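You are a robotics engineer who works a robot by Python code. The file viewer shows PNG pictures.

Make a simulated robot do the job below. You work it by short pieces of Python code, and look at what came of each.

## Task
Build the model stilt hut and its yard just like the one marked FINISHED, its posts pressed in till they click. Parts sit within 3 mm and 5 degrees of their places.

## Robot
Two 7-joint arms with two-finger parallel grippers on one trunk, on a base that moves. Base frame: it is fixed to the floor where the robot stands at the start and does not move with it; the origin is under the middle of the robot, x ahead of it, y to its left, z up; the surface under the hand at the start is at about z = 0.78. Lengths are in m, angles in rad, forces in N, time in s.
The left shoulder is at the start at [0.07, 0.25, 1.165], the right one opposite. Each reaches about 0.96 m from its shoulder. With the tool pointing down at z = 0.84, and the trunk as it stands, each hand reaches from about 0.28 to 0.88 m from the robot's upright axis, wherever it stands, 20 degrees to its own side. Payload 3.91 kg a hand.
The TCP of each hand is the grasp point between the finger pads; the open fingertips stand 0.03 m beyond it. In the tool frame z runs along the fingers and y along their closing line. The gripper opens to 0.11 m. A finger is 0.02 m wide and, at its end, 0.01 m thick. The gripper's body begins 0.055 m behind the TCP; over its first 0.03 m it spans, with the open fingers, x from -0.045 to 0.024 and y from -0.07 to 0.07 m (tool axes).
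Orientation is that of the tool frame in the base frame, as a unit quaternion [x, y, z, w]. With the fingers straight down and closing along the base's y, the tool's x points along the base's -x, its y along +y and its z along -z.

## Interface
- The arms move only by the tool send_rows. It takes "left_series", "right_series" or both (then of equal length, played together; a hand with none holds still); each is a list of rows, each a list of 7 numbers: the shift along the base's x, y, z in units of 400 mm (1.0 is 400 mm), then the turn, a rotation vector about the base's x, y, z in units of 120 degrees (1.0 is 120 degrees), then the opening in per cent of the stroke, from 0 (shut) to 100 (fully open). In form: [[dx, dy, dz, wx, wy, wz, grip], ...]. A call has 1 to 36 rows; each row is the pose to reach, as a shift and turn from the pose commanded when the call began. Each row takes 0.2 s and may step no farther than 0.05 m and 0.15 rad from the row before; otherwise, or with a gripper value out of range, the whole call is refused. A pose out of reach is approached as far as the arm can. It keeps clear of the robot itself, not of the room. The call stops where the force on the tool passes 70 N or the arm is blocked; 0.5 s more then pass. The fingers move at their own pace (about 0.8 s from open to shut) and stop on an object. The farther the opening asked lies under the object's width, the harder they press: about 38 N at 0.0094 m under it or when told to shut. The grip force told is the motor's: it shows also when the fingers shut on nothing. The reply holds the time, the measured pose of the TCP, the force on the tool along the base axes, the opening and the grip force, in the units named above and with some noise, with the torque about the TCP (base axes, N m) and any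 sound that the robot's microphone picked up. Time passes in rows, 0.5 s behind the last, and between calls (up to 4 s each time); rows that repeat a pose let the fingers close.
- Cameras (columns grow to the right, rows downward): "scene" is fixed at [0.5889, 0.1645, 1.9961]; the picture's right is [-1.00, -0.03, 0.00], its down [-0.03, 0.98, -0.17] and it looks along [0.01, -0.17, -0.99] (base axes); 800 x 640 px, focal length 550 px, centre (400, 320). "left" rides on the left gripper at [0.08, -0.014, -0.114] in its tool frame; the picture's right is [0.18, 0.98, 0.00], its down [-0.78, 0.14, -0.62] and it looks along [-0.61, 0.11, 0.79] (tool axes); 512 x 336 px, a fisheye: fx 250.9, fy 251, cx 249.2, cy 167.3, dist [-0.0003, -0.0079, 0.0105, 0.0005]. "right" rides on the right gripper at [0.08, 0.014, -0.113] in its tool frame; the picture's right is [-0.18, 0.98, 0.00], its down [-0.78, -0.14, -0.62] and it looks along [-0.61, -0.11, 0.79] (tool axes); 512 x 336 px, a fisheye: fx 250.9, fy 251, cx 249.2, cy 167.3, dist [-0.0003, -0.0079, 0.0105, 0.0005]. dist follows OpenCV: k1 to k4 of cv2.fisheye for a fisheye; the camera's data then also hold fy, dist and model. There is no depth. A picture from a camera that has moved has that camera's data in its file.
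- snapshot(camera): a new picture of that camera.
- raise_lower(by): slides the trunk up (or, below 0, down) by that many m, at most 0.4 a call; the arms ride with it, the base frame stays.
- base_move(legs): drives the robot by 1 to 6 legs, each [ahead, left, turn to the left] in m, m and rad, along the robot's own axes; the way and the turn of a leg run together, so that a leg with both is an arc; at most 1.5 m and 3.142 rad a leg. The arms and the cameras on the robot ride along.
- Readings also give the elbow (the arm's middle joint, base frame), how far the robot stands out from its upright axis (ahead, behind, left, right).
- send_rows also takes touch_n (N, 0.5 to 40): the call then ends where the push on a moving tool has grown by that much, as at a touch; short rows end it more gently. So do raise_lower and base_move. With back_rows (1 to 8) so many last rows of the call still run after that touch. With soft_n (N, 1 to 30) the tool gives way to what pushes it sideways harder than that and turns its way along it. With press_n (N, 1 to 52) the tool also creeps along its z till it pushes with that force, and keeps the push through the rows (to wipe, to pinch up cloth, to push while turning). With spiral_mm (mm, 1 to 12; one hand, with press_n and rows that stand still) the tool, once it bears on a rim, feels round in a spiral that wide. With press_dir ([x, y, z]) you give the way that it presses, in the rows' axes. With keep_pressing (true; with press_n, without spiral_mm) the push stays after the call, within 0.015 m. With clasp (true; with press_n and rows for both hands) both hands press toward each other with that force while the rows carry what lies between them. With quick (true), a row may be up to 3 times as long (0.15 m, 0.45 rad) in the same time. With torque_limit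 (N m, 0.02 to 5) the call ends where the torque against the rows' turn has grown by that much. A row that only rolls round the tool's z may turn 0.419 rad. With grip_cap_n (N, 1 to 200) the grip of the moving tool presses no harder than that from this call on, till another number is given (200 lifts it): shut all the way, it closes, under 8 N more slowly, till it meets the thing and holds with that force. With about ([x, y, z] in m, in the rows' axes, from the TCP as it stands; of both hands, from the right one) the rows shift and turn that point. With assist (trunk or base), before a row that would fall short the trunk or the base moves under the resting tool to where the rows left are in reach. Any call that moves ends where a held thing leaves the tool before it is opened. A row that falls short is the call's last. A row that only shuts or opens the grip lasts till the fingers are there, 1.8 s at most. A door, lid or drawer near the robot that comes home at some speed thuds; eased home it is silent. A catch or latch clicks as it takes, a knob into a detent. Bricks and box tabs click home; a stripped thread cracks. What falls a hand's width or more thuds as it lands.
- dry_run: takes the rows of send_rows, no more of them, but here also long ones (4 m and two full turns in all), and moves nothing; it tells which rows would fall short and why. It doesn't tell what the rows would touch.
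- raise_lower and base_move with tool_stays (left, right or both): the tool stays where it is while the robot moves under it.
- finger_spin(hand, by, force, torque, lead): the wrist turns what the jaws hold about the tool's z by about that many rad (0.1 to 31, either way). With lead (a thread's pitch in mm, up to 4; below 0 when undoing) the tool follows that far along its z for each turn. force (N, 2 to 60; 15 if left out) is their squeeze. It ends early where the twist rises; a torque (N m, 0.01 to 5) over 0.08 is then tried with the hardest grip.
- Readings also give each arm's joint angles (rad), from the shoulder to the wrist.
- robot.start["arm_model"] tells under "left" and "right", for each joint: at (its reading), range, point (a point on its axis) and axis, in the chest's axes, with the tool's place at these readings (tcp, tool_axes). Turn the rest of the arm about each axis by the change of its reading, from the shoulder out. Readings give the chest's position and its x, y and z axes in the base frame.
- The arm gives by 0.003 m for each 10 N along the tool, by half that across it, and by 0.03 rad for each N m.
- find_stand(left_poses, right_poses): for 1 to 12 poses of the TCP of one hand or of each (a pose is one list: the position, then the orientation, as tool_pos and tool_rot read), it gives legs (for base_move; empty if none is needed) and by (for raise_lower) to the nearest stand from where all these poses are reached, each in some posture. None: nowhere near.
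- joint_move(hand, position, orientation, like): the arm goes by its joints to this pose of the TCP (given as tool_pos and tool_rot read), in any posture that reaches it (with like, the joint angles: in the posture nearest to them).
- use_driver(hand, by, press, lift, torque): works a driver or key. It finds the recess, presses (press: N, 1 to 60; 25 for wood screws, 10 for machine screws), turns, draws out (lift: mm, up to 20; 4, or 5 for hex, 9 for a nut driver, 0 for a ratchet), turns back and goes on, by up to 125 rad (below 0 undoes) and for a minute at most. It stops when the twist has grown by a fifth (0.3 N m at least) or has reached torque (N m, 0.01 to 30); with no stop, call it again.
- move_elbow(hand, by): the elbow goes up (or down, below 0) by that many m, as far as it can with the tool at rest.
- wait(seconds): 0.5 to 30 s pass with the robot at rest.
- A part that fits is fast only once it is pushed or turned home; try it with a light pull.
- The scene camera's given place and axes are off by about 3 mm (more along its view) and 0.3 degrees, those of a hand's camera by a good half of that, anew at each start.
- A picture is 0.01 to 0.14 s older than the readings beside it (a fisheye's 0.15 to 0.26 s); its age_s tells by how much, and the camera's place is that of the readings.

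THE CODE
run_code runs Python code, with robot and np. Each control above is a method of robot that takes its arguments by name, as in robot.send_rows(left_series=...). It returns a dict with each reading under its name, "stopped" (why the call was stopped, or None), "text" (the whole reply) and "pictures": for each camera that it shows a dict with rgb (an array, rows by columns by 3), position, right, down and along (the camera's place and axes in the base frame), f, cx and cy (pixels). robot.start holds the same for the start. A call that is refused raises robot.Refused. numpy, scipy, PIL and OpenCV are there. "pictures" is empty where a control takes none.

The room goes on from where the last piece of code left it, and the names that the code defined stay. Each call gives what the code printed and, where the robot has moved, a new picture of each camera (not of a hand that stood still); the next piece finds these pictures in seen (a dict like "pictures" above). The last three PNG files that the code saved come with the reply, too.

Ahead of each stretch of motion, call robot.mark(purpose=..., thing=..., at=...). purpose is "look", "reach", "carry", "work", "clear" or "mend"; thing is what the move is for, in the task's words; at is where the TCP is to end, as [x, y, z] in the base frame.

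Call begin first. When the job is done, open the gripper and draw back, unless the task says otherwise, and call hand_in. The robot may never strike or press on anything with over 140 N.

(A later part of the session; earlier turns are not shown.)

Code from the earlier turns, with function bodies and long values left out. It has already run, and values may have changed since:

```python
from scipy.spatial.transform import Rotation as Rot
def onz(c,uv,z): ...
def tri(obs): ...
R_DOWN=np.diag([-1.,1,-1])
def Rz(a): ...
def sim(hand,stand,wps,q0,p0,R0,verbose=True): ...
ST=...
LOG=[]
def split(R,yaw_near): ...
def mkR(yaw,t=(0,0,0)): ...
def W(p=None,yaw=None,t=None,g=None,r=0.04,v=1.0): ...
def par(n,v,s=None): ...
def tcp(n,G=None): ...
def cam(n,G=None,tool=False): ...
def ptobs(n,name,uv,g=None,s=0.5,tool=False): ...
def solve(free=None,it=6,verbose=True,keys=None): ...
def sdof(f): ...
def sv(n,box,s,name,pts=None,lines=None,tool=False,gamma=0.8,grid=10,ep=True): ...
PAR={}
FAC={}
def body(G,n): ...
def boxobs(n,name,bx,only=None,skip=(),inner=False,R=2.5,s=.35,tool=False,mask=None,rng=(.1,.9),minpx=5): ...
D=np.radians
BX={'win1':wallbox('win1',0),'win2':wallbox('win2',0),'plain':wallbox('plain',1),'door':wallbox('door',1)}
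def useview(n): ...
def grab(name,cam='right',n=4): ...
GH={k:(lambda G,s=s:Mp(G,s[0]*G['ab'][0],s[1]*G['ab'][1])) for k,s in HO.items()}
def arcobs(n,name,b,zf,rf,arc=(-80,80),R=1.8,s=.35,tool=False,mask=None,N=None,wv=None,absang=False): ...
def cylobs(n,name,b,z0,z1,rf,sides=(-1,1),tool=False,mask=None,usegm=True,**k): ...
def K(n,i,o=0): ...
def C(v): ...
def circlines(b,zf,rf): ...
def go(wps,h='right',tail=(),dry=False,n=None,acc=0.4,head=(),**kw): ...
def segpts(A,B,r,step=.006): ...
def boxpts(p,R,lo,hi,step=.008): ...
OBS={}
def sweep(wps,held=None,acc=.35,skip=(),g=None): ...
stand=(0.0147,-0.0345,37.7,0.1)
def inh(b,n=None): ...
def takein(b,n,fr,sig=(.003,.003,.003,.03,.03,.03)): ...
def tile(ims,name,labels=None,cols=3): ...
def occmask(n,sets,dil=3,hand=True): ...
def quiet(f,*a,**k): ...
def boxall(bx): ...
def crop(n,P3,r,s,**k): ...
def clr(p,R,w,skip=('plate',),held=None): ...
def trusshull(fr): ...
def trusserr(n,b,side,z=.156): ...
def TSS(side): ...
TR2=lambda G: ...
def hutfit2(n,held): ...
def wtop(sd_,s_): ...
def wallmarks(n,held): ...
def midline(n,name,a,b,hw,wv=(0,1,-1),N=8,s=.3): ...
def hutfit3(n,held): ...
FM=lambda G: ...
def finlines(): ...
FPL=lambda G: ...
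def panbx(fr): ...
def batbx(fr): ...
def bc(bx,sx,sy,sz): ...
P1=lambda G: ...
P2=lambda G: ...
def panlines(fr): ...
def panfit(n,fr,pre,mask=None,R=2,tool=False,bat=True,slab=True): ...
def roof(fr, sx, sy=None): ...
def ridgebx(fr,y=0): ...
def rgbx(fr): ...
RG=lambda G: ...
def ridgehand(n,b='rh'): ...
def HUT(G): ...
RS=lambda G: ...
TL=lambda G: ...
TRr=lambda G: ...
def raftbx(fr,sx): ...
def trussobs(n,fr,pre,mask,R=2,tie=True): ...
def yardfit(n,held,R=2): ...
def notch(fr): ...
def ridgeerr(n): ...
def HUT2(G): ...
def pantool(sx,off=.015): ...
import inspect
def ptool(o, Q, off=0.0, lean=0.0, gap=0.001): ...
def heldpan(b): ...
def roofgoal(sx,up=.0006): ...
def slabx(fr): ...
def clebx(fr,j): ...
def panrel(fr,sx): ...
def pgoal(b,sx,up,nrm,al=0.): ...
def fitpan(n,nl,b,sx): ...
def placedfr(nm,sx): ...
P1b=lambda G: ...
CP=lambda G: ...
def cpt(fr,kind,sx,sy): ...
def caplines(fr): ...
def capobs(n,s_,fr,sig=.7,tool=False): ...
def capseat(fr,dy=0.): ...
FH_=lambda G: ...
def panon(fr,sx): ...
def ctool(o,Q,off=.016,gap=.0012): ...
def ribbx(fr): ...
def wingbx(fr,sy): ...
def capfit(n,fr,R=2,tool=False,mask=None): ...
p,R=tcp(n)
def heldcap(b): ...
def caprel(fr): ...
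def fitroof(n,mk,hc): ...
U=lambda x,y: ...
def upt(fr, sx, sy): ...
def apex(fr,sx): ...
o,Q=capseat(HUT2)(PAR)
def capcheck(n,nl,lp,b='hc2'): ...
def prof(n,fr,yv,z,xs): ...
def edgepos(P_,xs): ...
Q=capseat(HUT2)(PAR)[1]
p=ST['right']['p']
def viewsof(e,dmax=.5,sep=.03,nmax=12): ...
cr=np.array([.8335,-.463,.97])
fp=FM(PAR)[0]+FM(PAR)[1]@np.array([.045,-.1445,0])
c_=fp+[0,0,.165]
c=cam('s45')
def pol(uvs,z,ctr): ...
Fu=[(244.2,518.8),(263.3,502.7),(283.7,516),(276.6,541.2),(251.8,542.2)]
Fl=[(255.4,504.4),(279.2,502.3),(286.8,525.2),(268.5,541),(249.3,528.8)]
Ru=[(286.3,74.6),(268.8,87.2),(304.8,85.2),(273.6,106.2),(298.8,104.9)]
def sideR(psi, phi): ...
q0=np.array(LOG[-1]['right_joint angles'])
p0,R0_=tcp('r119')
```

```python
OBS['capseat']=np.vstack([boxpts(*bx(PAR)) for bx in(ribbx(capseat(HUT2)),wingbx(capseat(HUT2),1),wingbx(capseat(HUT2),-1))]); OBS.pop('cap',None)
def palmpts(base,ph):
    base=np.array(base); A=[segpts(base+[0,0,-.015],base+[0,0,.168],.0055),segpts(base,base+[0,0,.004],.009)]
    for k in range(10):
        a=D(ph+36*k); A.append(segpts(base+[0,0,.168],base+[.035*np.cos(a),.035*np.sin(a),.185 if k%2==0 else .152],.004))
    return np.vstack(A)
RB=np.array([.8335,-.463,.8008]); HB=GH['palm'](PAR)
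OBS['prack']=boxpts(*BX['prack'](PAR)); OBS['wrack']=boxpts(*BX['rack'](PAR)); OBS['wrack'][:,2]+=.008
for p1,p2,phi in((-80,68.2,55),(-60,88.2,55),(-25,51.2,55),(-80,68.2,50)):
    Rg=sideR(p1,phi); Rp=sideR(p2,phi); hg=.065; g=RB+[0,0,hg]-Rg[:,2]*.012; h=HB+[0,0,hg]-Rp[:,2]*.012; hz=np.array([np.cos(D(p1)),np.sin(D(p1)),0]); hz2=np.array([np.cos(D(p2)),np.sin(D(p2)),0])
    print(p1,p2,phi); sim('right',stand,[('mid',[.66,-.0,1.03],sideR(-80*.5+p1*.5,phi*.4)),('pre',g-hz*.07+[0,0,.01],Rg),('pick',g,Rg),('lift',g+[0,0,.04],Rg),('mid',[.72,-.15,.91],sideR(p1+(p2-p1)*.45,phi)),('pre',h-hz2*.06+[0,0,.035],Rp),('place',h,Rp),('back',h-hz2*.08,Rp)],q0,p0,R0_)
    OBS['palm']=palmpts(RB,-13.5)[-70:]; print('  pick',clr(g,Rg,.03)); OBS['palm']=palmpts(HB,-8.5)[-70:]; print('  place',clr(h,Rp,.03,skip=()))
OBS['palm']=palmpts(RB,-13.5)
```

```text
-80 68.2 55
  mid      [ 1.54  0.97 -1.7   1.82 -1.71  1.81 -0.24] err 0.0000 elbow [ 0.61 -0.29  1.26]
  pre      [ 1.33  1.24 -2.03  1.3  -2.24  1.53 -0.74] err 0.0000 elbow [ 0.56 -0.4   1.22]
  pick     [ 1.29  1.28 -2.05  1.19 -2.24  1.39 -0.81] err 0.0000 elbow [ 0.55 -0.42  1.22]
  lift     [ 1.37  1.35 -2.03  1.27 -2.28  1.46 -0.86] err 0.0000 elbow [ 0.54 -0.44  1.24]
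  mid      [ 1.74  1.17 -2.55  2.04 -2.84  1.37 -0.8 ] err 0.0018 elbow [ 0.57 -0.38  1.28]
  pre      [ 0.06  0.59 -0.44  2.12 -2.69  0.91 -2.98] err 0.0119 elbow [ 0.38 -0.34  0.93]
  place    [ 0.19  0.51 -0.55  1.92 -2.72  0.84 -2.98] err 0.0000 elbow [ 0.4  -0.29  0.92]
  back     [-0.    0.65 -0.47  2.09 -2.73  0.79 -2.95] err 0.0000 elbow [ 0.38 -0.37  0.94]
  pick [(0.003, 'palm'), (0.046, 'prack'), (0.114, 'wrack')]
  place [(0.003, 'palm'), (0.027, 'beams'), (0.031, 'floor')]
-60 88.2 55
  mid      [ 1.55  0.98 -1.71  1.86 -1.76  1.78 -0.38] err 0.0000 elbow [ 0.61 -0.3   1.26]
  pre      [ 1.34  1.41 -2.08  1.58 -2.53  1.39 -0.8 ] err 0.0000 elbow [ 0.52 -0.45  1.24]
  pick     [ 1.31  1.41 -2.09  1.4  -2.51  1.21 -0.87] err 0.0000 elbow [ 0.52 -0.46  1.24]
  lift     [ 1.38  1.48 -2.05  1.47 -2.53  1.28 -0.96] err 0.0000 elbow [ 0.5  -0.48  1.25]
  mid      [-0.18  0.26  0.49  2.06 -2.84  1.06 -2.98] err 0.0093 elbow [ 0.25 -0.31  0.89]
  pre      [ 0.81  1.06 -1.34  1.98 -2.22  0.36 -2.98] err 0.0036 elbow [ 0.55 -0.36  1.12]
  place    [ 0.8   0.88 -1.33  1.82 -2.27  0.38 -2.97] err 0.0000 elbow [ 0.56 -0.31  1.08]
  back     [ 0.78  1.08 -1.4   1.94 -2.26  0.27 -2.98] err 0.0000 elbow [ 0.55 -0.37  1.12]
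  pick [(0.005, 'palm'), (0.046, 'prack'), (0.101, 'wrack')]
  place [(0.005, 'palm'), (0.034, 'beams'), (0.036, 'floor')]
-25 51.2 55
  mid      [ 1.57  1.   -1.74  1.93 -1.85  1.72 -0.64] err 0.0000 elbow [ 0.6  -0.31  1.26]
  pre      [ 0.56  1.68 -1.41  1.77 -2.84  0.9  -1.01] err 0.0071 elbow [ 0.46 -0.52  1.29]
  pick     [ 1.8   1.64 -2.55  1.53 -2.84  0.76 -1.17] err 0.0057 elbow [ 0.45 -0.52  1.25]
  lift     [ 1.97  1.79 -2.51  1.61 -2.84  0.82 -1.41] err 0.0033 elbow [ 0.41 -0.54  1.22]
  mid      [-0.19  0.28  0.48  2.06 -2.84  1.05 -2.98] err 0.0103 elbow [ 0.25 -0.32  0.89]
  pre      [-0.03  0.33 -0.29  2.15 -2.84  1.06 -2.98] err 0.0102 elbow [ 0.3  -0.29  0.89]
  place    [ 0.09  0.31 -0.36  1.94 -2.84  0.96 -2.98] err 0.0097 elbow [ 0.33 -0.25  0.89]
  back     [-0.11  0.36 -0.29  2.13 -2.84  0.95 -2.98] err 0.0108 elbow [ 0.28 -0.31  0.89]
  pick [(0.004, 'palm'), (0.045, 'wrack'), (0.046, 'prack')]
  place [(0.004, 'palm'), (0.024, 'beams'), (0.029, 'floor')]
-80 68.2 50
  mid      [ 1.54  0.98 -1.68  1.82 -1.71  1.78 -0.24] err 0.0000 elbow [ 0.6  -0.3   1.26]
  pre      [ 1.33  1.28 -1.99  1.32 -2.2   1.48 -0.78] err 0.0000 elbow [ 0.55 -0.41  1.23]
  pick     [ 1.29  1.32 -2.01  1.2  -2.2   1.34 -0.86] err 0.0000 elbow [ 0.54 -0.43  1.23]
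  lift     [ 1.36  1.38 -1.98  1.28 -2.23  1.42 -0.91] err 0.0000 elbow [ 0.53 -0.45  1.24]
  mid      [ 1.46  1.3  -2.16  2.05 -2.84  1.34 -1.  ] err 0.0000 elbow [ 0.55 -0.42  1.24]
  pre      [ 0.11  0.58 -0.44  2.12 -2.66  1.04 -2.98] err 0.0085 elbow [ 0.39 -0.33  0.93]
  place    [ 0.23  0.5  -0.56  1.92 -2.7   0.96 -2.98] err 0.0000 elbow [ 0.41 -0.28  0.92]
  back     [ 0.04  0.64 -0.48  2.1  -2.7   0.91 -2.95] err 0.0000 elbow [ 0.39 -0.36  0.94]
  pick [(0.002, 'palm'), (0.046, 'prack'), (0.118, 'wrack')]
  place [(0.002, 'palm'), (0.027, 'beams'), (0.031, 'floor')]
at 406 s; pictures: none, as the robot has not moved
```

```python
for p1,phi in((-88,55),(-88,50),(-95,50)):
    p2=p1+4.2-144
    Rg=sideR(p1,phi); Rp=sideR(p2,phi); hg=.06; g=RB+[0,0,hg]-Rg[:,2]*.015; h=HB+[0,0,hg]-Rp[:,2]*.015; hz=np.array([np.cos(D(p1)),np.sin(D(p1)),0]); hz2=np.array([np.cos(D(p2)),np.sin(D(p2)),0])
    a=g+[0,0,.04]; b=h-hz2*.06+[0,0,.04]
    print(p1,p2,phi); sim('right',stand,[('mid',[.66,-.0,1.03],sideR(-80*.5+p1*.5,phi*.4)),('pre',g-hz*.07+[0,0,.01],Rg),('pick',g,Rg),('lift',a,Rg)]+[('m%.2f'%u,a+(b-a)*u,sideR(p1+(p2-p1)*u,phi)) for u in(.2,.4,.6,.8)]+[('pre',b,Rp),('place',h,Rp),('back',h-hz2*.08,Rp)],q0,p0,R0_)
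    OBS['palm']=palmpts(RB,-13.5); OBS['palm']=OBS['palm'][OBS['palm'][:,2]>.94]; print('  pick',clr(g,Rg,.03)); OBS['palm']=palmpts(HB,-8.5); OBS['palm']=OBS['palm'][OBS['palm'][:,2]>.94]; print('  place',clr(h,Rp,.03,skip=()))
OBS['palm']=palmpts(RB,-13.5)
```

```text
-88 -227.8 55
  mid      [ 1.54  0.96 -1.69  1.8  -1.69  1.81 -0.18] err 0.0000 elbow [ 0.61 -0.29  1.26]
  pre      [ 1.3   1.16 -2.01  1.15 -2.13  1.56 -0.73] err 0.0000 elbow [ 0.57 -0.38  1.21]
  pick     [ 1.26  1.22 -2.03  1.08 -2.14  1.44 -0.79] err 0.0000 elbow [ 0.56 -0.4   1.21]
  lift     [ 1.35  1.29 -2.01  1.17 -2.18  1.52 -0.83] err 0.0000 elbow [ 0.55 -0.42  1.23]
  m0.20    [ 1.31  1.09 -1.91  1.06 -1.83  1.88 -0.47] err 0.0000 elbow [ 0.58 -0.35  1.21]
  m0.40    [ 1.36  0.93 -1.99  0.96 -1.31  1.99  0.01] err 0.0000 elbow [ 0.6  -0.29  1.21]
  m0.60    [ 1.32  0.89 -1.88  1.   -0.91  1.89  0.56] err 0.0000 elbow [ 0.61 -0.27  1.2 ]
  m0.80    [ 1.29  0.9  -1.79  1.19 -0.65  1.49  1.05] err 0.0000 elbow [ 0.6  -0.27  1.19]
  pre      [ 1.28  0.87 -1.78  1.44 -0.59  0.89  1.46] err 0.0000 elbow [ 0.6  -0.26  1.18]
  place    [ 1.22  0.76 -1.79  1.42 -0.6   0.78  1.47] err 0.0000 elbow [ 0.6  -0.22  1.16]
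  back     [ 1.2   0.85 -1.76  1.34 -0.56  0.92  1.36] err 0.0000 elbow [ 0.6  -0.26  1.16]
  pick [(0.006, 'palm'), (0.043, 'prack'), (0.12, 'wrack')]
  place [(0.007, 'palm'), (0.026, 'beams'), (0.032, 'floor')]
-88 -227.8 50
  mid      [ 1.53  0.98 -1.67  1.81 -1.69  1.79 -0.18] err 0.0000 elbow [ 0.6  -0.3   1.26]
  pre      [ 1.31  1.2  -1.97  1.18 -2.1   1.52 -0.76] err 0.0000 elbow [ 0.56 -0.39  1.22]
  pick     [ 1.26  1.26 -1.99  1.1  -2.1   1.4  -0.83] err 0.0000 elbow [ 0.55 -0.41  1.22]
  lift     [ 1.34  1.32 -1.97  1.18 -2.14  1.48 -0.86] err 0.0000 elbow [ 0.54 -0.43  1.23]
  m0.20    [ 1.32  1.14 -1.88  1.11 -1.82  1.83 -0.45] err 0.0000 elbow [ 0.58 -0.36  1.22]
  m0.40    [ 1.27  1.   -1.76  1.04 -1.43  1.99  0.06] err 0.0000 elbow [ 0.59 -0.32  1.2 ]
  m0.60    [ 1.22  0.94 -1.64  1.08 -1.07  1.88  0.64] err 0.0000 elbow [ 0.6  -0.29  1.18]
  m0.80    [ 1.18  0.93 -1.57  1.26 -0.85  1.49  1.16] err 0.0000 elbow [ 0.6  -0.29  1.17]
  pre      [ 1.17  0.88 -1.57  1.47 -0.87  0.94  1.66] err 0.0000 elbow [ 0.6  -0.27  1.16]
  place    [ 1.12  0.77 -1.6   1.45 -0.91  0.83  1.7 ] err 0.0000 elbow [ 0.6  -0.23  1.14]
  back     [ 1.1   0.86 -1.56  1.38 -0.84  0.96  1.55] err 0.0000 elbow [ 0.59 -0.27  1.14]
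  pick [(0.002, 'palm'), (0.043, 'prack'), (0.124, 'wrack')]
  place [(0.002, 'palm'), (0.026, 'beams'), (0.032, 'floor')]
-95 -234.8 50
  mid      [ 1.53  0.98 -1.67  1.8  -1.67  1.79 -0.13] err 0.0000 elbow [ 0.61 -0.3   1.25]
  pre      [ 1.29  1.14 -1.95  1.04 -2.02  1.56 -0.75] err 0.0000 elbow [ 0.57 -0.37  1.21]
  pick     [ 1.24  1.22 -1.97  1.   -2.02  1.45 -0.81] err 0.0000 elbow [ 0.56 -0.39  1.21]
  lift     [ 1.33  1.28 -1.95  1.09 -2.06  1.53 -0.84] err 0.0000 elbow [ 0.55 -0.41  1.23]
  m0.20    [ 1.3   1.12 -1.86  1.03 -1.75  1.86 -0.41] err 0.0000 elbow [ 0.58 -0.36  1.21]
  m0.40    [ 1.26  1.01 -1.74  1.01 -1.36  1.99  0.13] err 0.0000 elbow [ 0.59 -0.32  1.19]
  m0.60    [ 1.21  0.99 -1.63  1.11 -1.    1.82  0.73] err 0.0000 elbow [ 0.59 -0.31  1.18]
  m0.80    [ 1.17  0.99 -1.57  1.33 -0.82  1.38  1.24] err 0.0000 elbow [ 0.59 -0.31  1.17]
  pre      [ 1.17  0.93 -1.61  1.57 -0.89  0.8   1.77] err 0.0000 elbow [ 0.59 -0.29  1.17]
  place    [ 1.14  0.8  -1.64  1.52 -0.93  0.69  1.81] err 0.0000 elbow [ 0.6  -0.25  1.14]
  back     [ 1.1   0.92 -1.59  1.49 -0.85  0.81  1.65] err 0.0000 elbow [ 0.59 -0.29  1.15]
  pick [(0.004, 'palm'), (0.043, 'prack'), (0.131, 'wrack')]
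  place [(0.004, 'palm'), (0.027, 'beams'), (0.034, 'floor')]
at 406 s; pictures: none, as the robot has not moved
```

```python
par('palm',[.8335,-.463,.8008,0,0,0],[.005,.005,.0003,.008,.008,1e-4]); par('pmd',[.009,.0056,.0048,.018],[.002,.002,.002,.005]); PM=lambda G:body(G,'palm')
def palmlines(fr,top=.165):
    return [circlines(fr,C(0.),K('pmd',0)),circlines(fr,C(.02),K('pmd',1)),circlines(fr,C(.06),K('pmd',1)),circlines(fr,C(top),K('pmd',2))]
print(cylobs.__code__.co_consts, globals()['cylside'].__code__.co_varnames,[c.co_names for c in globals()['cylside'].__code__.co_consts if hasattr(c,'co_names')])
tile([crop(k,RB+[0,0,.022],36,8.5,lines=palmlines(PM)) for k in('r68','r22','r74','r57')],'a.png',cols=2)
tile([crop(k,RB+[0,0,.022],36,8.5) for k in('r68','r22','r74','r57')],'b.png',cols=2)
```

```text
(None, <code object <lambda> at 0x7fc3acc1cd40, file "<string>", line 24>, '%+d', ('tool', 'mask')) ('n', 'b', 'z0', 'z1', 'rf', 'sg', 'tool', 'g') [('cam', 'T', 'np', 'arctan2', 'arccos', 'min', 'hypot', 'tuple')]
at 406 s; pictures: a.png, b.png
```

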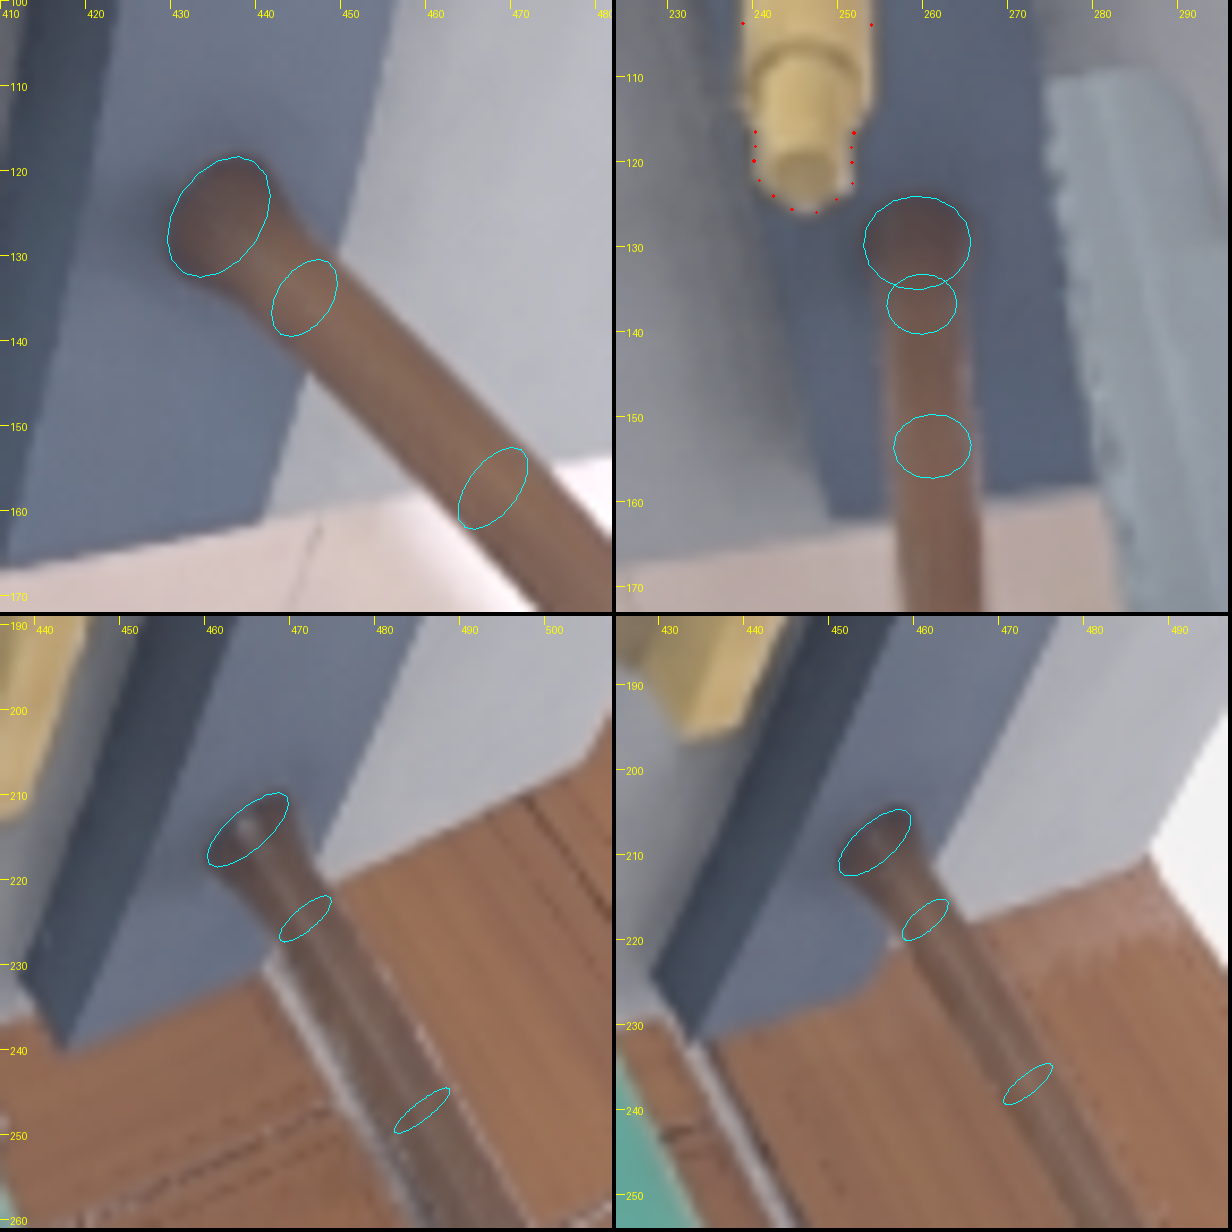

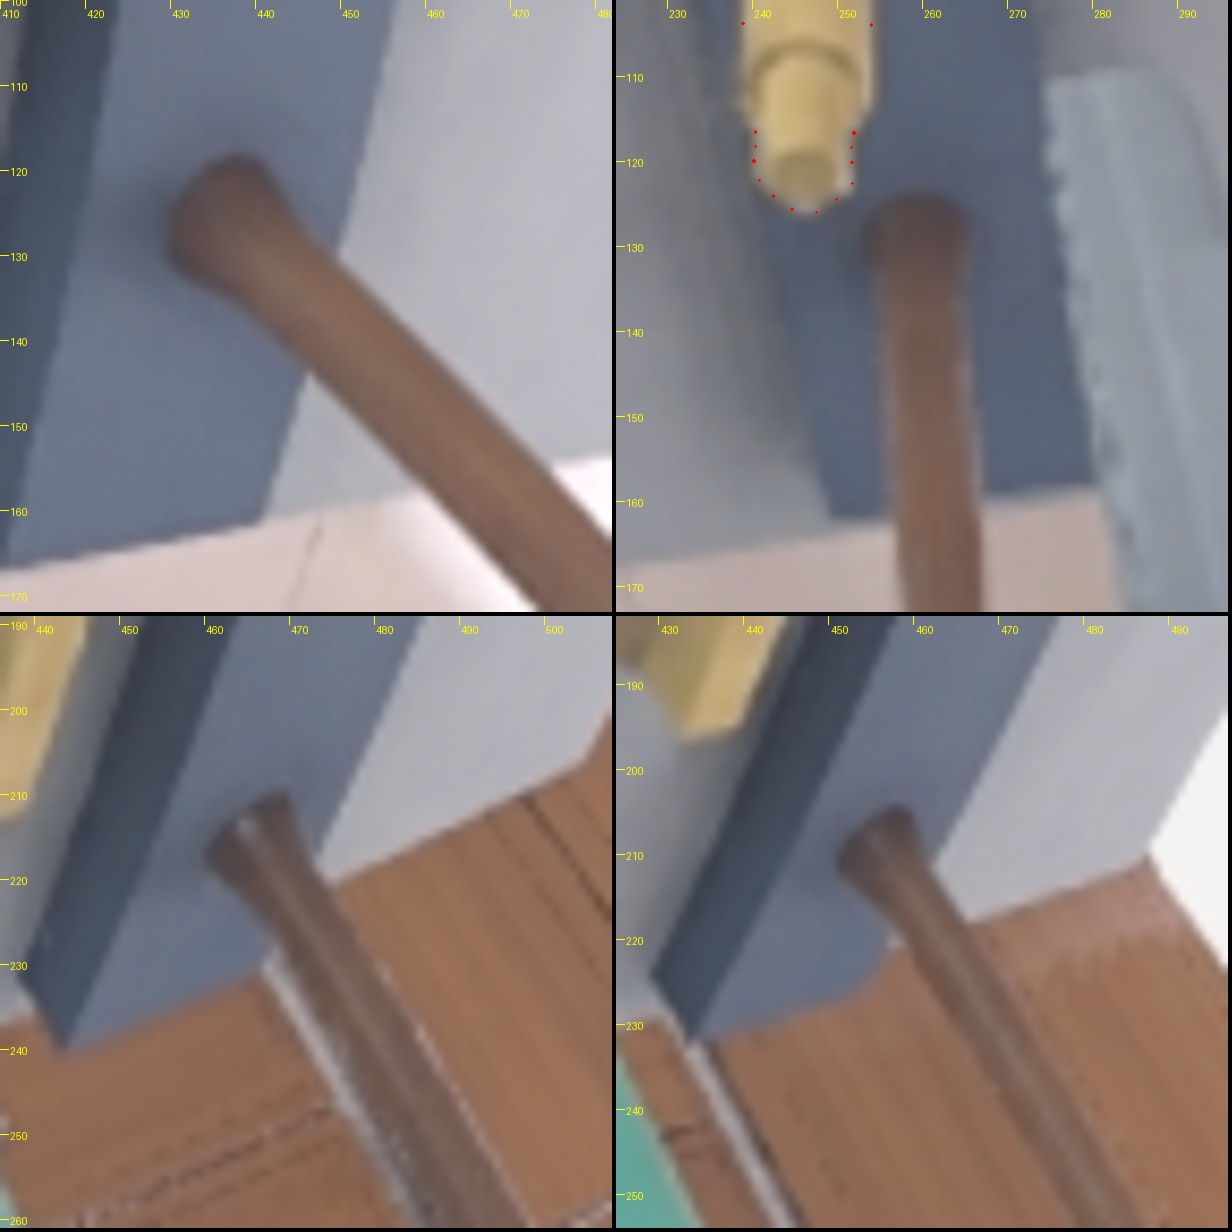

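```python
PSI1,PHI,HG,DP=-84.,53.,.042,.014
Rg=sideR(PSI1,PHI); yg,tg=split(Rg,-80); g=RB+[0,0,HG]-Rg[:,2]*DP; hz=np.array([np.cos(D(PSI1)),np.sin(D(PSI1)),0]); print(g,yg,tg)
OBS['palm']=palmpts(RB,-13.5)
ang=np.linspace(0,2*np.pi,40); OBS['crown']=np.array([[RB[0]+.038*np.cos(a),RB[1]+.038*np.sin(a),RB[2]+z,0] for a in ang for z in(.15,.17,.19)])
useview('r119') if False else None
wps=[W([.56,.17,1.115],yaw=-80,t=tg*.12,g=30,r=.08),W(g-hz*.17+[-.012,0,.075],yaw=yg,t=tg*.92,g=32,r=.07),W(g-hz*.042+[0,0,.004],t=tg,v=.7)]
sweep(wps); rr=go(wps,dry=True); print(clr(g,Rg,.035))
```

```text
[ 0.8323 -0.4519  0.8512] -84.0 [-0.92   -0.0967 -0.    ]
24 rows; nearest: [((0.024, 23), ('hand', 'palm')), ((0.025, 1), ('hand', 'capseat')), ((0.029, 23), ('hand', 'prack')), ((0.042, 23), ('hand', 'crown'))]
24 rows: every row is in reach
[(0.012, 'palm'), (0.019, 'crown'), (0.024, 'prack')]
at 406 s; pictures: scene
```

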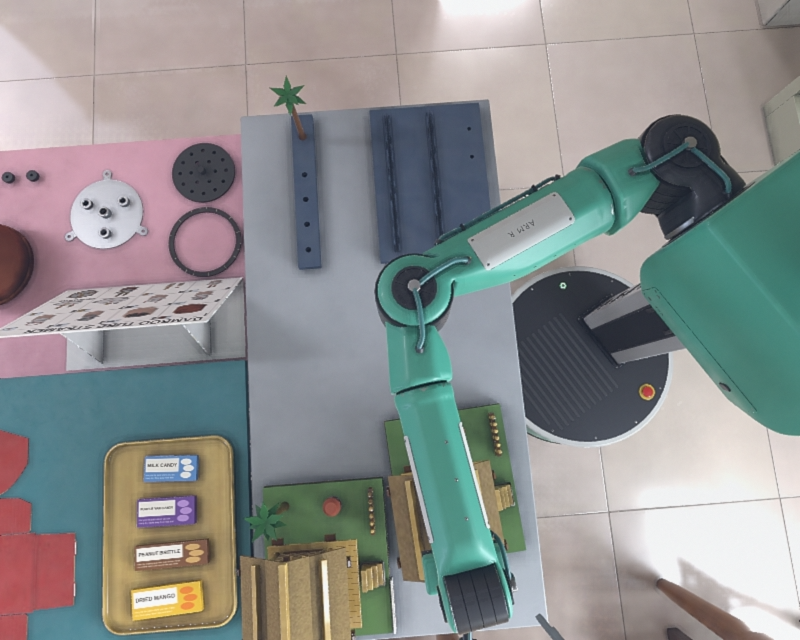

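```python
robot.mark(purpose='reach',thing='palm',at=[float(x) for x in g])
r=go(wps,tail=[32])
grab('r120','right'); grab('s46','scene')
sv('r120',(130,0,370,210),5,'a.png',lines=palmlines(PM)+boxall(BX['prack']))
sv('s46',(380,395,535,600),6,'b.png',lines=caplines(capseat(HUT2)))
sv('s46',(255,60,385,220),7,'c.png')
```

```text
grip [26, 27, 27, 28, 29, 30, 30, 30, 30, 31, 31, 31, 31, 31, 31, 32, 32, 32, 32, 32, 32, 32, 32, 32, 32]
t 411.8 stop: None | est [ 0.8279 -0.4101  0.8552] -84.00 read [ 0.8289 -0.4107  0.853 ] yaw -83.67 tilt [-52.23  -5.83] 
    F [-1.0, 0.1, 0.9] Tq [0.0, 0.01, 0.03] w 0.0345 gf 0.2 q [1.215, 1.222, -1.962, 1.182, -2.183, 1.435, -0.747] elb [0.5606, -0.3979, 1.212]
at 412 s; pictures: scene, right, a.png, b.png, c.png
```

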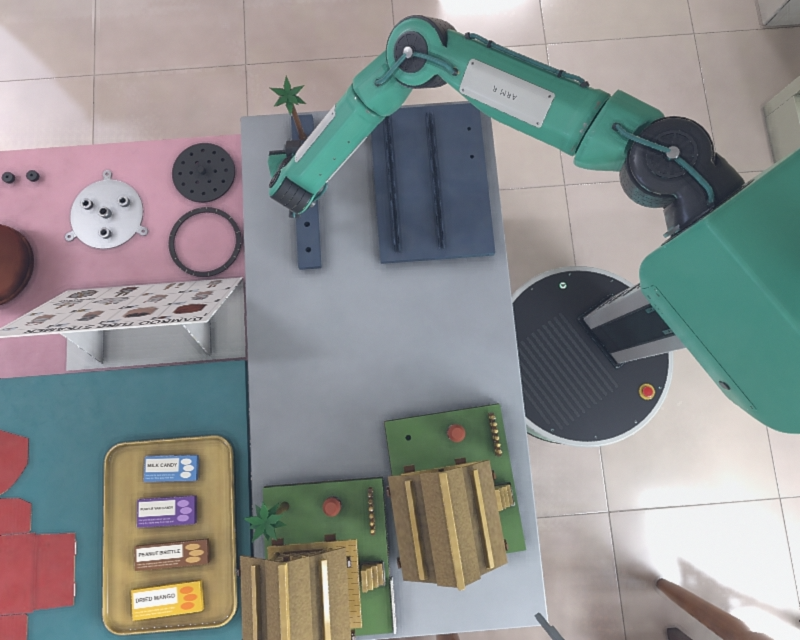

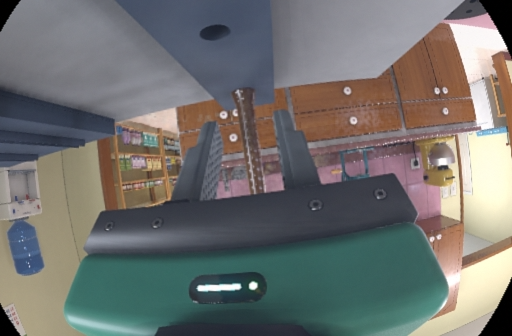

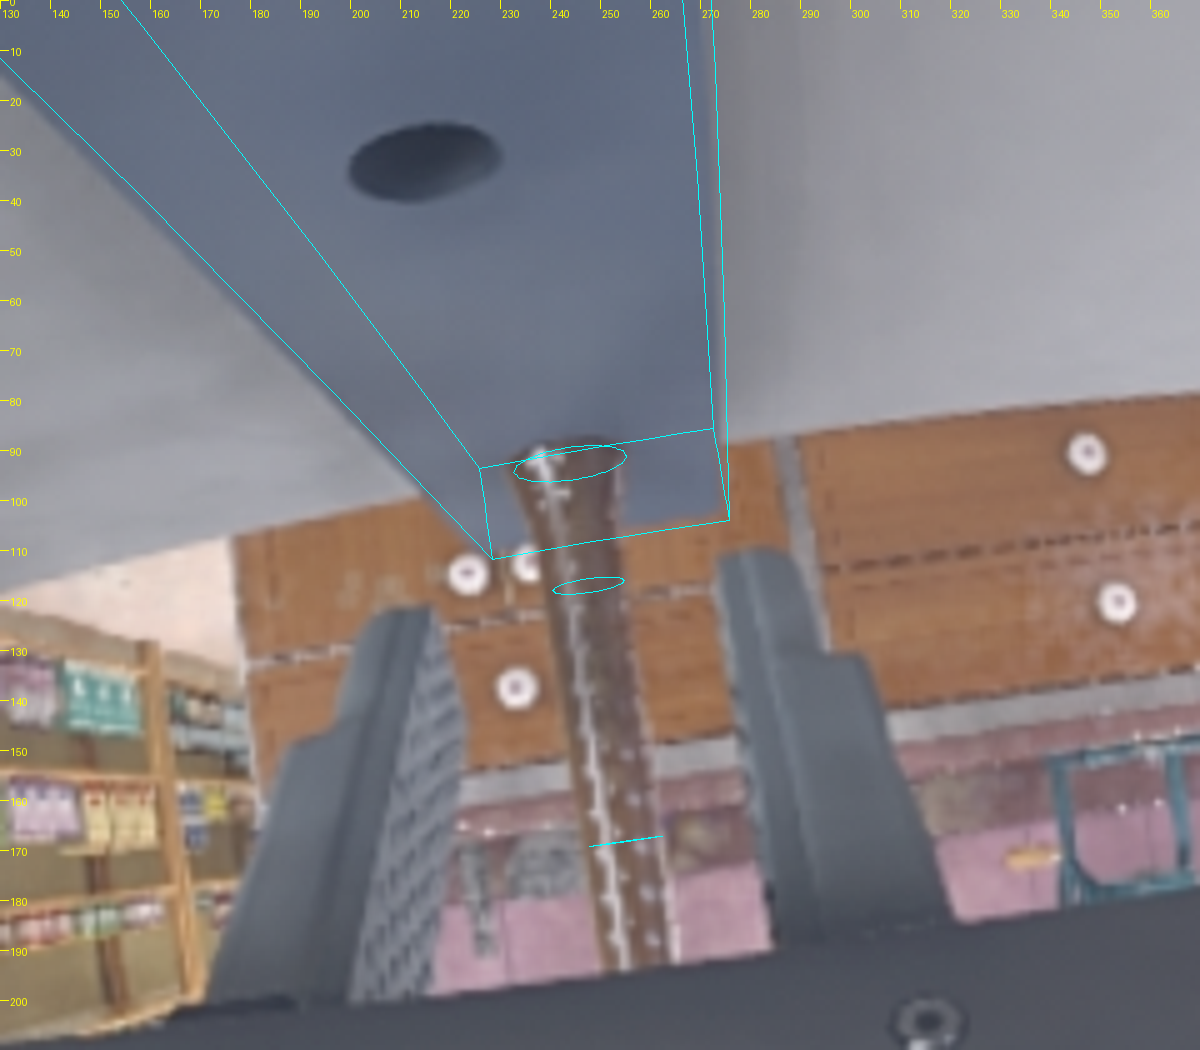

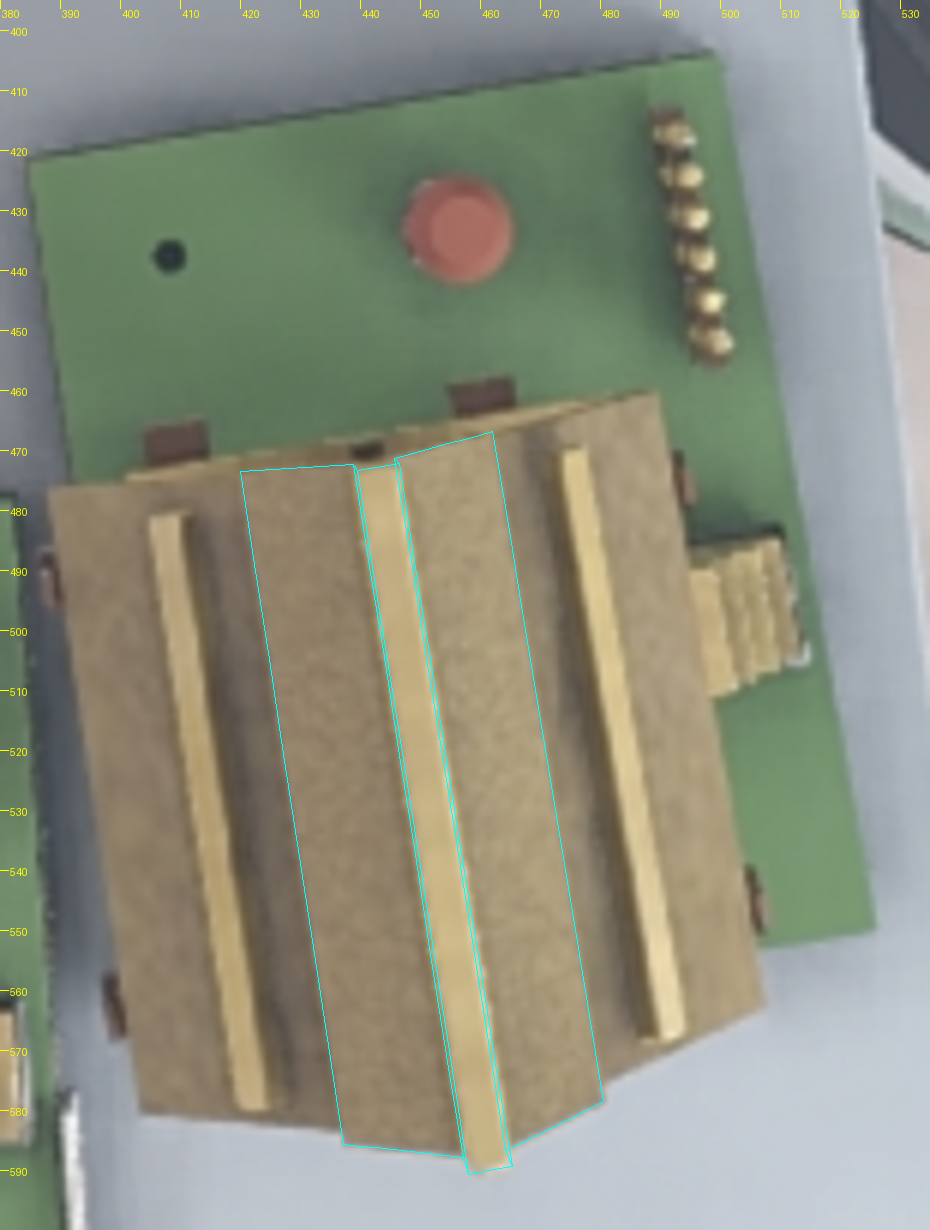

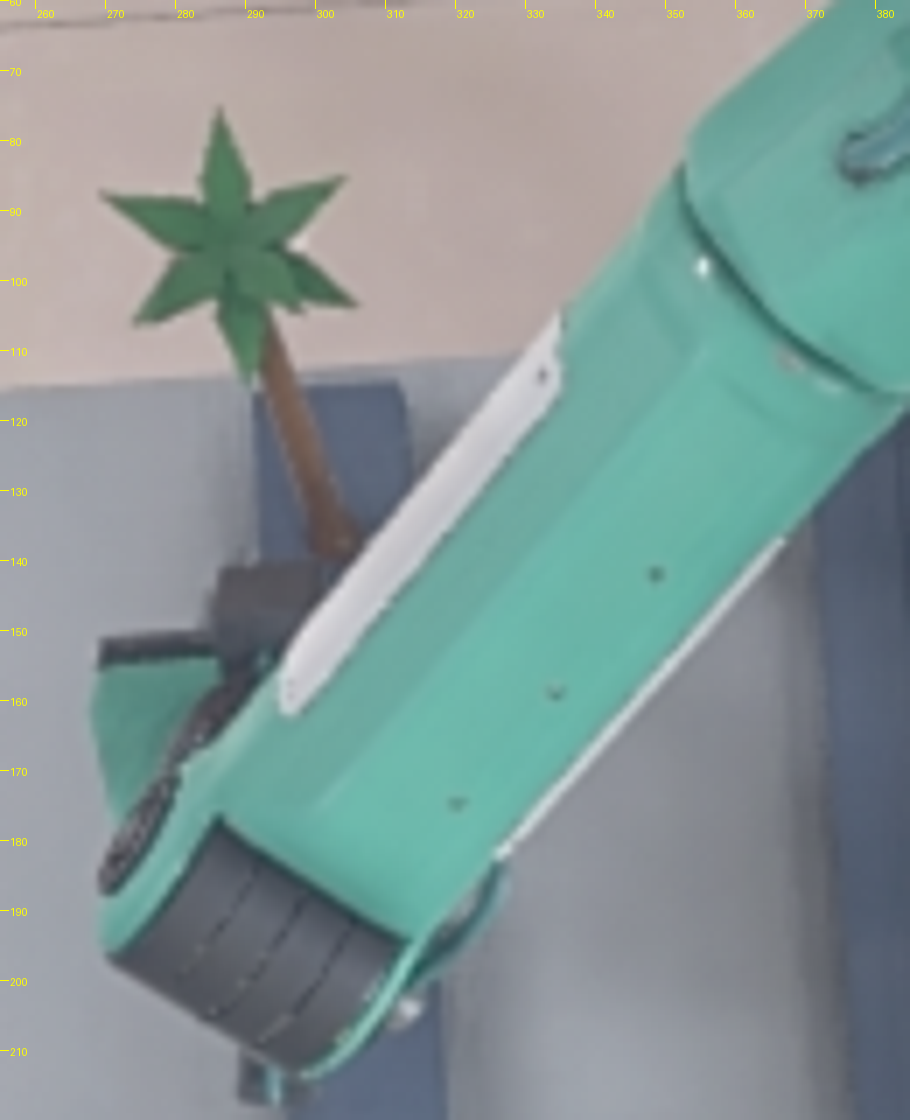

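```python
n='r120'; m=occmask(n,[])
h4=lambda G:np.r_[G['post4'][:2],G['prack'][2]]
ptobs(n,'h4',(214.7,32.2),h4,.8); solve(free=['T:'+n])
for R_ in(2.5,1.5):
    quiet(boxobs,n,'prack',BX['prack'],only=['x-z+','x+z+','y-z+'],R=R_,mask=lambda p:m(p) and not(236<p[0]<256 and p[1]>85),rng=(.01,.99))
    quiet(cylobs,n,'pt',PM,.02,.075,K('pmd',1),usegm=False,mask=m,R=R_); quiet(cylobs,'r68','pt',PM,.02,.07,K('pmd',1),usegm=False,R=R_); quiet(cylobs,'r22','pt',PM,.02,.09,K('pmd',1),usegm=False,R=R_)
    for k in('r68','r22',n): quiet(arcobs,k,'pf',PM,C(0.),K('pmd',0),arc=(-75,75),R=R_)
    solve(free=['T:'+n,'palm','pmd'])
print([f[1] for f in FAC if f[0]==n]); print(PAR['palm'],PAR['pmd']); p,R=tcp(n); print(p,split(R,-84),ST['right']['p'])
o,Q=PM(PAR); print('grasp point in tool',(R.T@(o+Q[:,2]*HG-p)).round(4),'axis',(R.T@Q[:,2]).round(4))
sv(n,(170,10,300,200),6,'a.png',lines=palmlines(PM)+boxall(BX['prack'])+[circlines(lambda G:(h4(G),np.eye(3)),C(0.),C(.0058))])
```

```text
factors 1 rms 0.66 worst []
Traceback (most recent call last):
  File "code273", line 6, in <module>
    quiet(cylobs,n,'pt',PM,.02,.075,K('pmd',1),usegm=False,mask=m,R=R_); quiet(cylobs,'r68','pt',PM,.02,.07,K('pmd',1),usegm=False,R=R_); quiet(cylobs,'r22','pt',PM,.02,.09,K('pmd',1),usegm=False,R=R_)
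    ~~~~~^^^^^^^^^^^^^^^^^^^^^^^^^^^^^^^^^^^^^^^^^^^^^^^^^^^^^^^^^^^^^^
  File "code123", line 22, in quiet
    with contextlib.redirect_stdout(io.StringIO()): return f(*a,**k)
                                                           ~^^^^^^^^
TypeError: 'float' object is not callable
at 412 s; pictures: none, as the robot has not moved
```

```python
for R_ in(2.5,1.5):
    quiet(boxobs,n,'prack',BX['prack'],only=['x-z+','x+z+','y-z+'],R=R_,mask=lambda p:m(p) and not(236<p[0]<256 and p[1]>85),rng=(.01,.99))
    quiet(cylobs,n,'pt',PM,C(.02),C(.075),K('pmd',1),usegm=False,mask=m,R=R_); quiet(cylobs,'r68','pt',PM,C(.02),C(.07),K('pmd',1),usegm=False,R=R_); quiet(cylobs,'r22','pt',PM,C(.02),C(.09),K('pmd',1),usegm=False,R=R_)
    for k in('r68','r22',n): quiet(arcobs,k,'pf',PM,C(0.),K('pmd',0),arc=(-75,75),R=R_,mask=lambda p:True)
    solve(free=['T:'+n,'palm','pmd'])
print([f[1] for f in FAC if f[0]==n]); print(PAR['palm'],PAR['pmd']); p,R=tcp(n); print(p,split(R,-84),ST['right']['p'])
o,Q=PM(PAR); print('grasp point in tool',(R.T@(o+Q[:,2]*HG-p)).round(4),'axis',(R.T@Q[:,2]).round(4))
sv(n,(170,10,300,200),6,'a.png',lines=palmlines(PM)+boxall(BX['prack'])+[circlines(lambda G:(h4(G),np.eye(3)),C(0.),C(.0058))])
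```

```text
factors 13 rms 3.17 worst [(('r120', 'pt+1'), 9.6), (('r120', 'pf'), 3.8), (('r120', 'prack:x-z+'), 2.3), (('r22', 'pt+1'), 2.1), (('r120', 'h4'), 1.9), (('r22', 'pt-1'), 1.8)]
factors 13 rms 1.56 worst [(('r120', 'pf'), 2.5), (('r120', 'h4'), 2.3), (('r22', 'pt+1'), 2.1), (('r120', 'prack:x-z+'), 1.9), (('r22', 'pt-1'), 1.8), (('r120', 'pt-1'), 1.6)]
['h4', 'prack:y-z+', 'prack:x-z+', 'prack:x+z+', 'pt-1', 'pt+1', 'pf']
[ 0.8337 -0.463   0.8008 -0.0002 -0.0013 -0.    ] [0.0096 0.0059 0.0048 0.018 ]
[ 0.8298 -0.4115  0.8526] (np.float64(-83.75091517680025), array([-0.9128, -0.1034, -0.    ])) [ 0.8279 -0.4101  0.8552]
grasp point in tool [-0.0236 -0.0019  0.0469] axis [-0.7946  0.0017 -0.6072]
at 412 s; pictures: a.png
```

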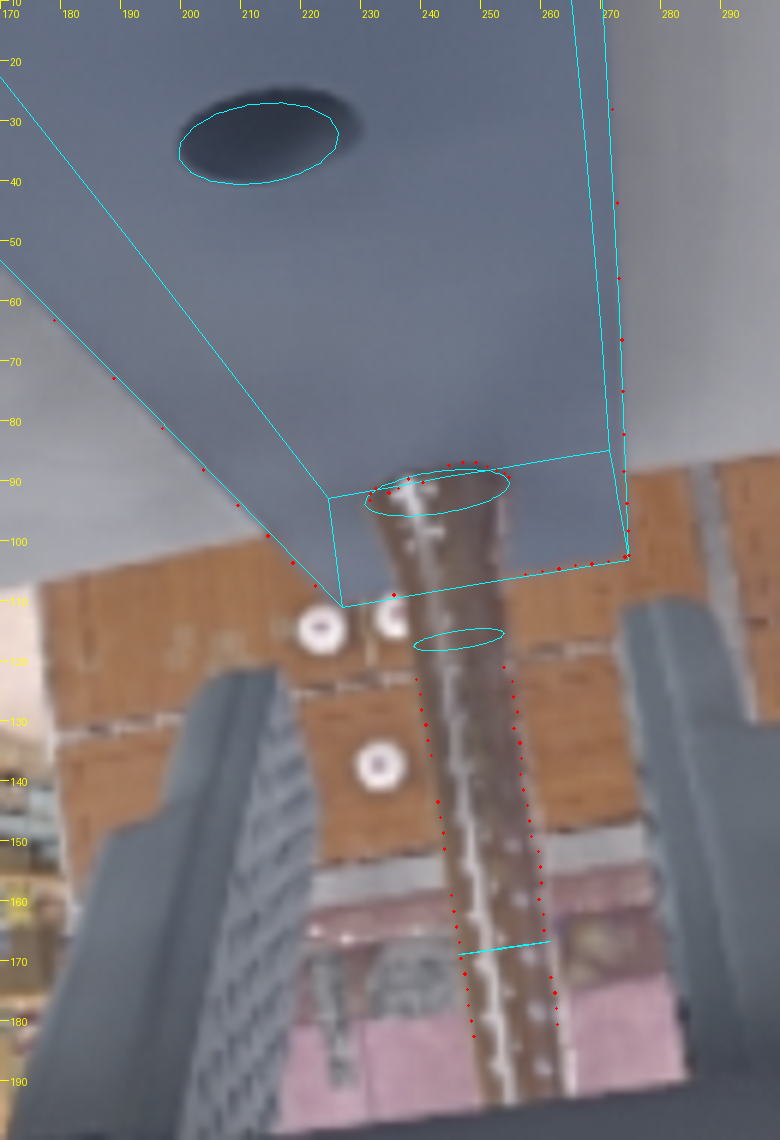

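```python
useview('r120'); R=ST['right']['R']; o,Q=PM(PAR)
g=o+Q[:,2]*HG-R[:,2]*DP+R[:,1]*.0003; print(g)
r=go([W(g,g=24,v=.35)],tail=[24,0,0],acc=.25)
grab('r121','right'); n='r121'
sv(n,(170,0,320,200),6,'a.png',lines=palmlines(PM)+boxall(BX['prack']))
```

```text
[ 0.8327 -0.452   0.8513]
grip [31, 28, 25, 24, 24, 0, 0]
t 413.6 stop: None | est [ 0.8327 -0.452   0.8513] -83.75 read [ 0.8313 -0.4496  0.8512] yaw -83.49 tilt [-52.15  -5.83] 
    F [1.4, -0.1, 0.5] Tq [-0.04, -0.05, 0.03] w 0.0118 gf 38.1 q [1.192, 1.258, -1.963, 1.141, -2.187, 1.372, -0.792] elb [0.5564, -0.407, 1.2115]
at 414 s; pictures: scene, right, a.png
```

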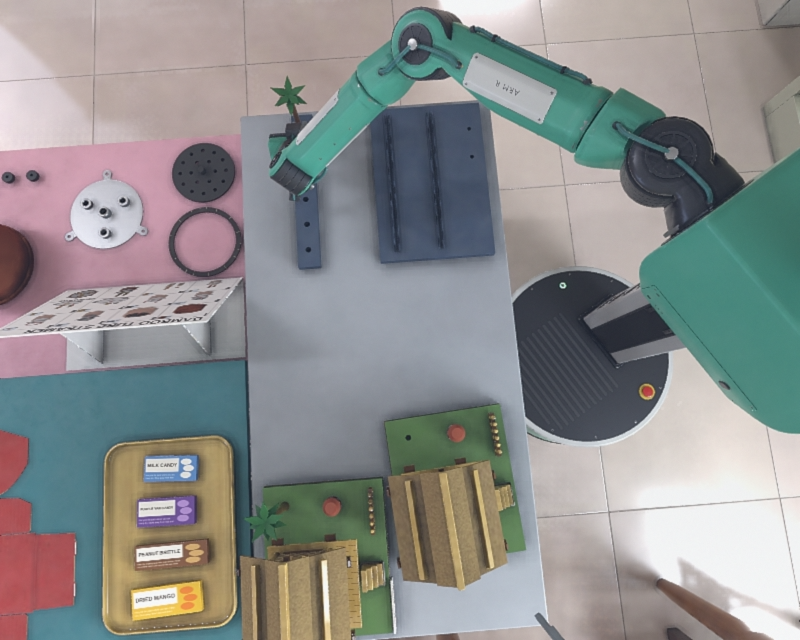

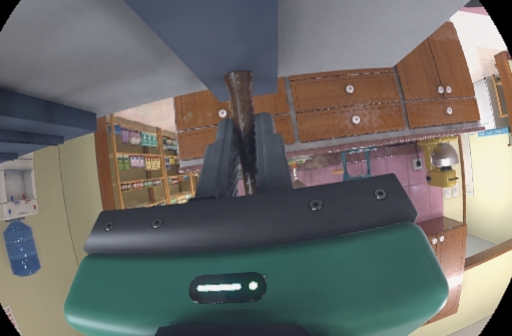

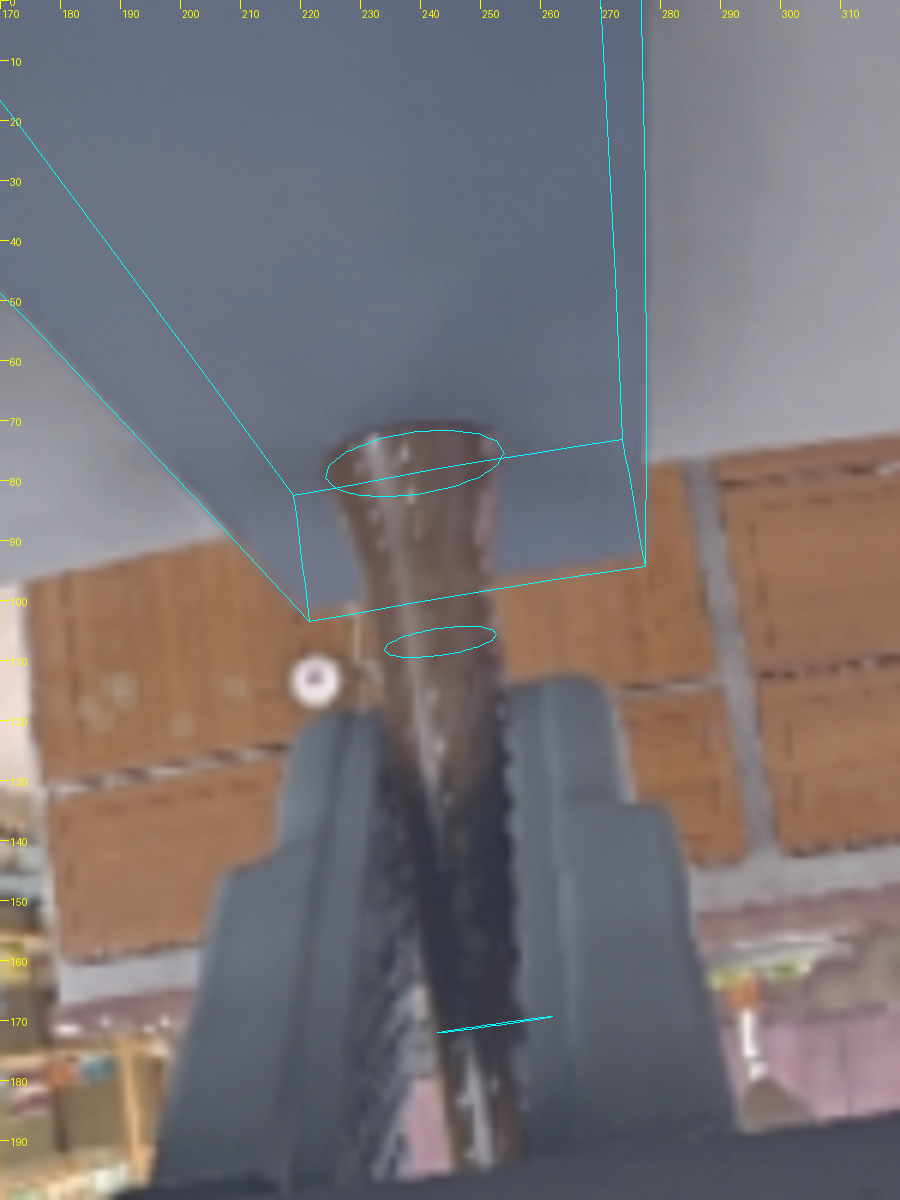

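```python
n='r121'; m=occmask(n,[])
for R_ in(2.5,1.5):
    quiet(boxobs,n,'prack',BX['prack'],only=['x-z+','x+z+','y-z+'],R=R_,mask=lambda p:m(p) and not(227<p[0]<255 and p[1]>70),rng=(.01,.99))
    quiet(arcobs,n,'pf',PM,C(0.),K('pmd',0),arc=(-80,80),R=R_,mask=lambda p:True,wv=(1,0,-1)); quiet(arcobs,'r120','pf',PM,C(0.),K('pmd',0),arc=(-80,80),R=R_,mask=lambda p:True,wv=(1,0,-1))
    solve(free=['T:'+n,'T:r120','pmd'])
print(tcp('r120')[0],tcp(n)[0],PAR['pmd'],[f[1] for f in FAC if f[0]==n]); 
try: print(sdof(lambda G:tcp(n,G)[0]))
except Exception as e: print(e)
takein('hpm',n,lambda G:(PM(G)[0],Rz(PSI1)),sig=(.0007,.0005,.0007,.004,.004,.004)); x,Rl=inh('hpm')(PAR); print(x+Rl[:,2]*HG)
sv(n,(0,0,330,130),4,'a.png',lines=palmlines(PM)+boxall(BX['prack'])+boxall(BX['rack']))
sv(n,(210,55,290,125),12,'b.png')
```

```text
factors 15 rms 1.38 worst [(('r120', 'h4'), 2.2), (('r22', 'pt+1'), 2.1), (('r120', 'prack:x-z+'), 1.9), (('r22', 'pt-1'), 1.8)]
factors 15 rms 1.39 worst [(('r120', 'h4'), 2.2), (('r22', 'pt+1'), 2.1), (('r120', 'prack:x-z+'), 1.9), (('r22', 'pt-1'), 1.8)]
[ 0.8298 -0.4116  0.8526] [ 0.8317 -0.4507  0.8518] [0.0096 0.0059 0.0048 0.018 ] ['prack:y-z+', 'prack:x-z+', 'prack:x+z+']
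(array([ 0.8317, -0.4507,  0.8518]), array([0., 0., 0.]))
hpm [0.0329 0.0006 0.0408 0.     0.     0.    ] [[-0.61, -0.0, -0.79], [-0.01, 1.0, 0.0], [0.79, 0.01, -0.61]]
[-0.0005  0.0006  0.0153]
at 414 s; pictures: a.png, b.png
```

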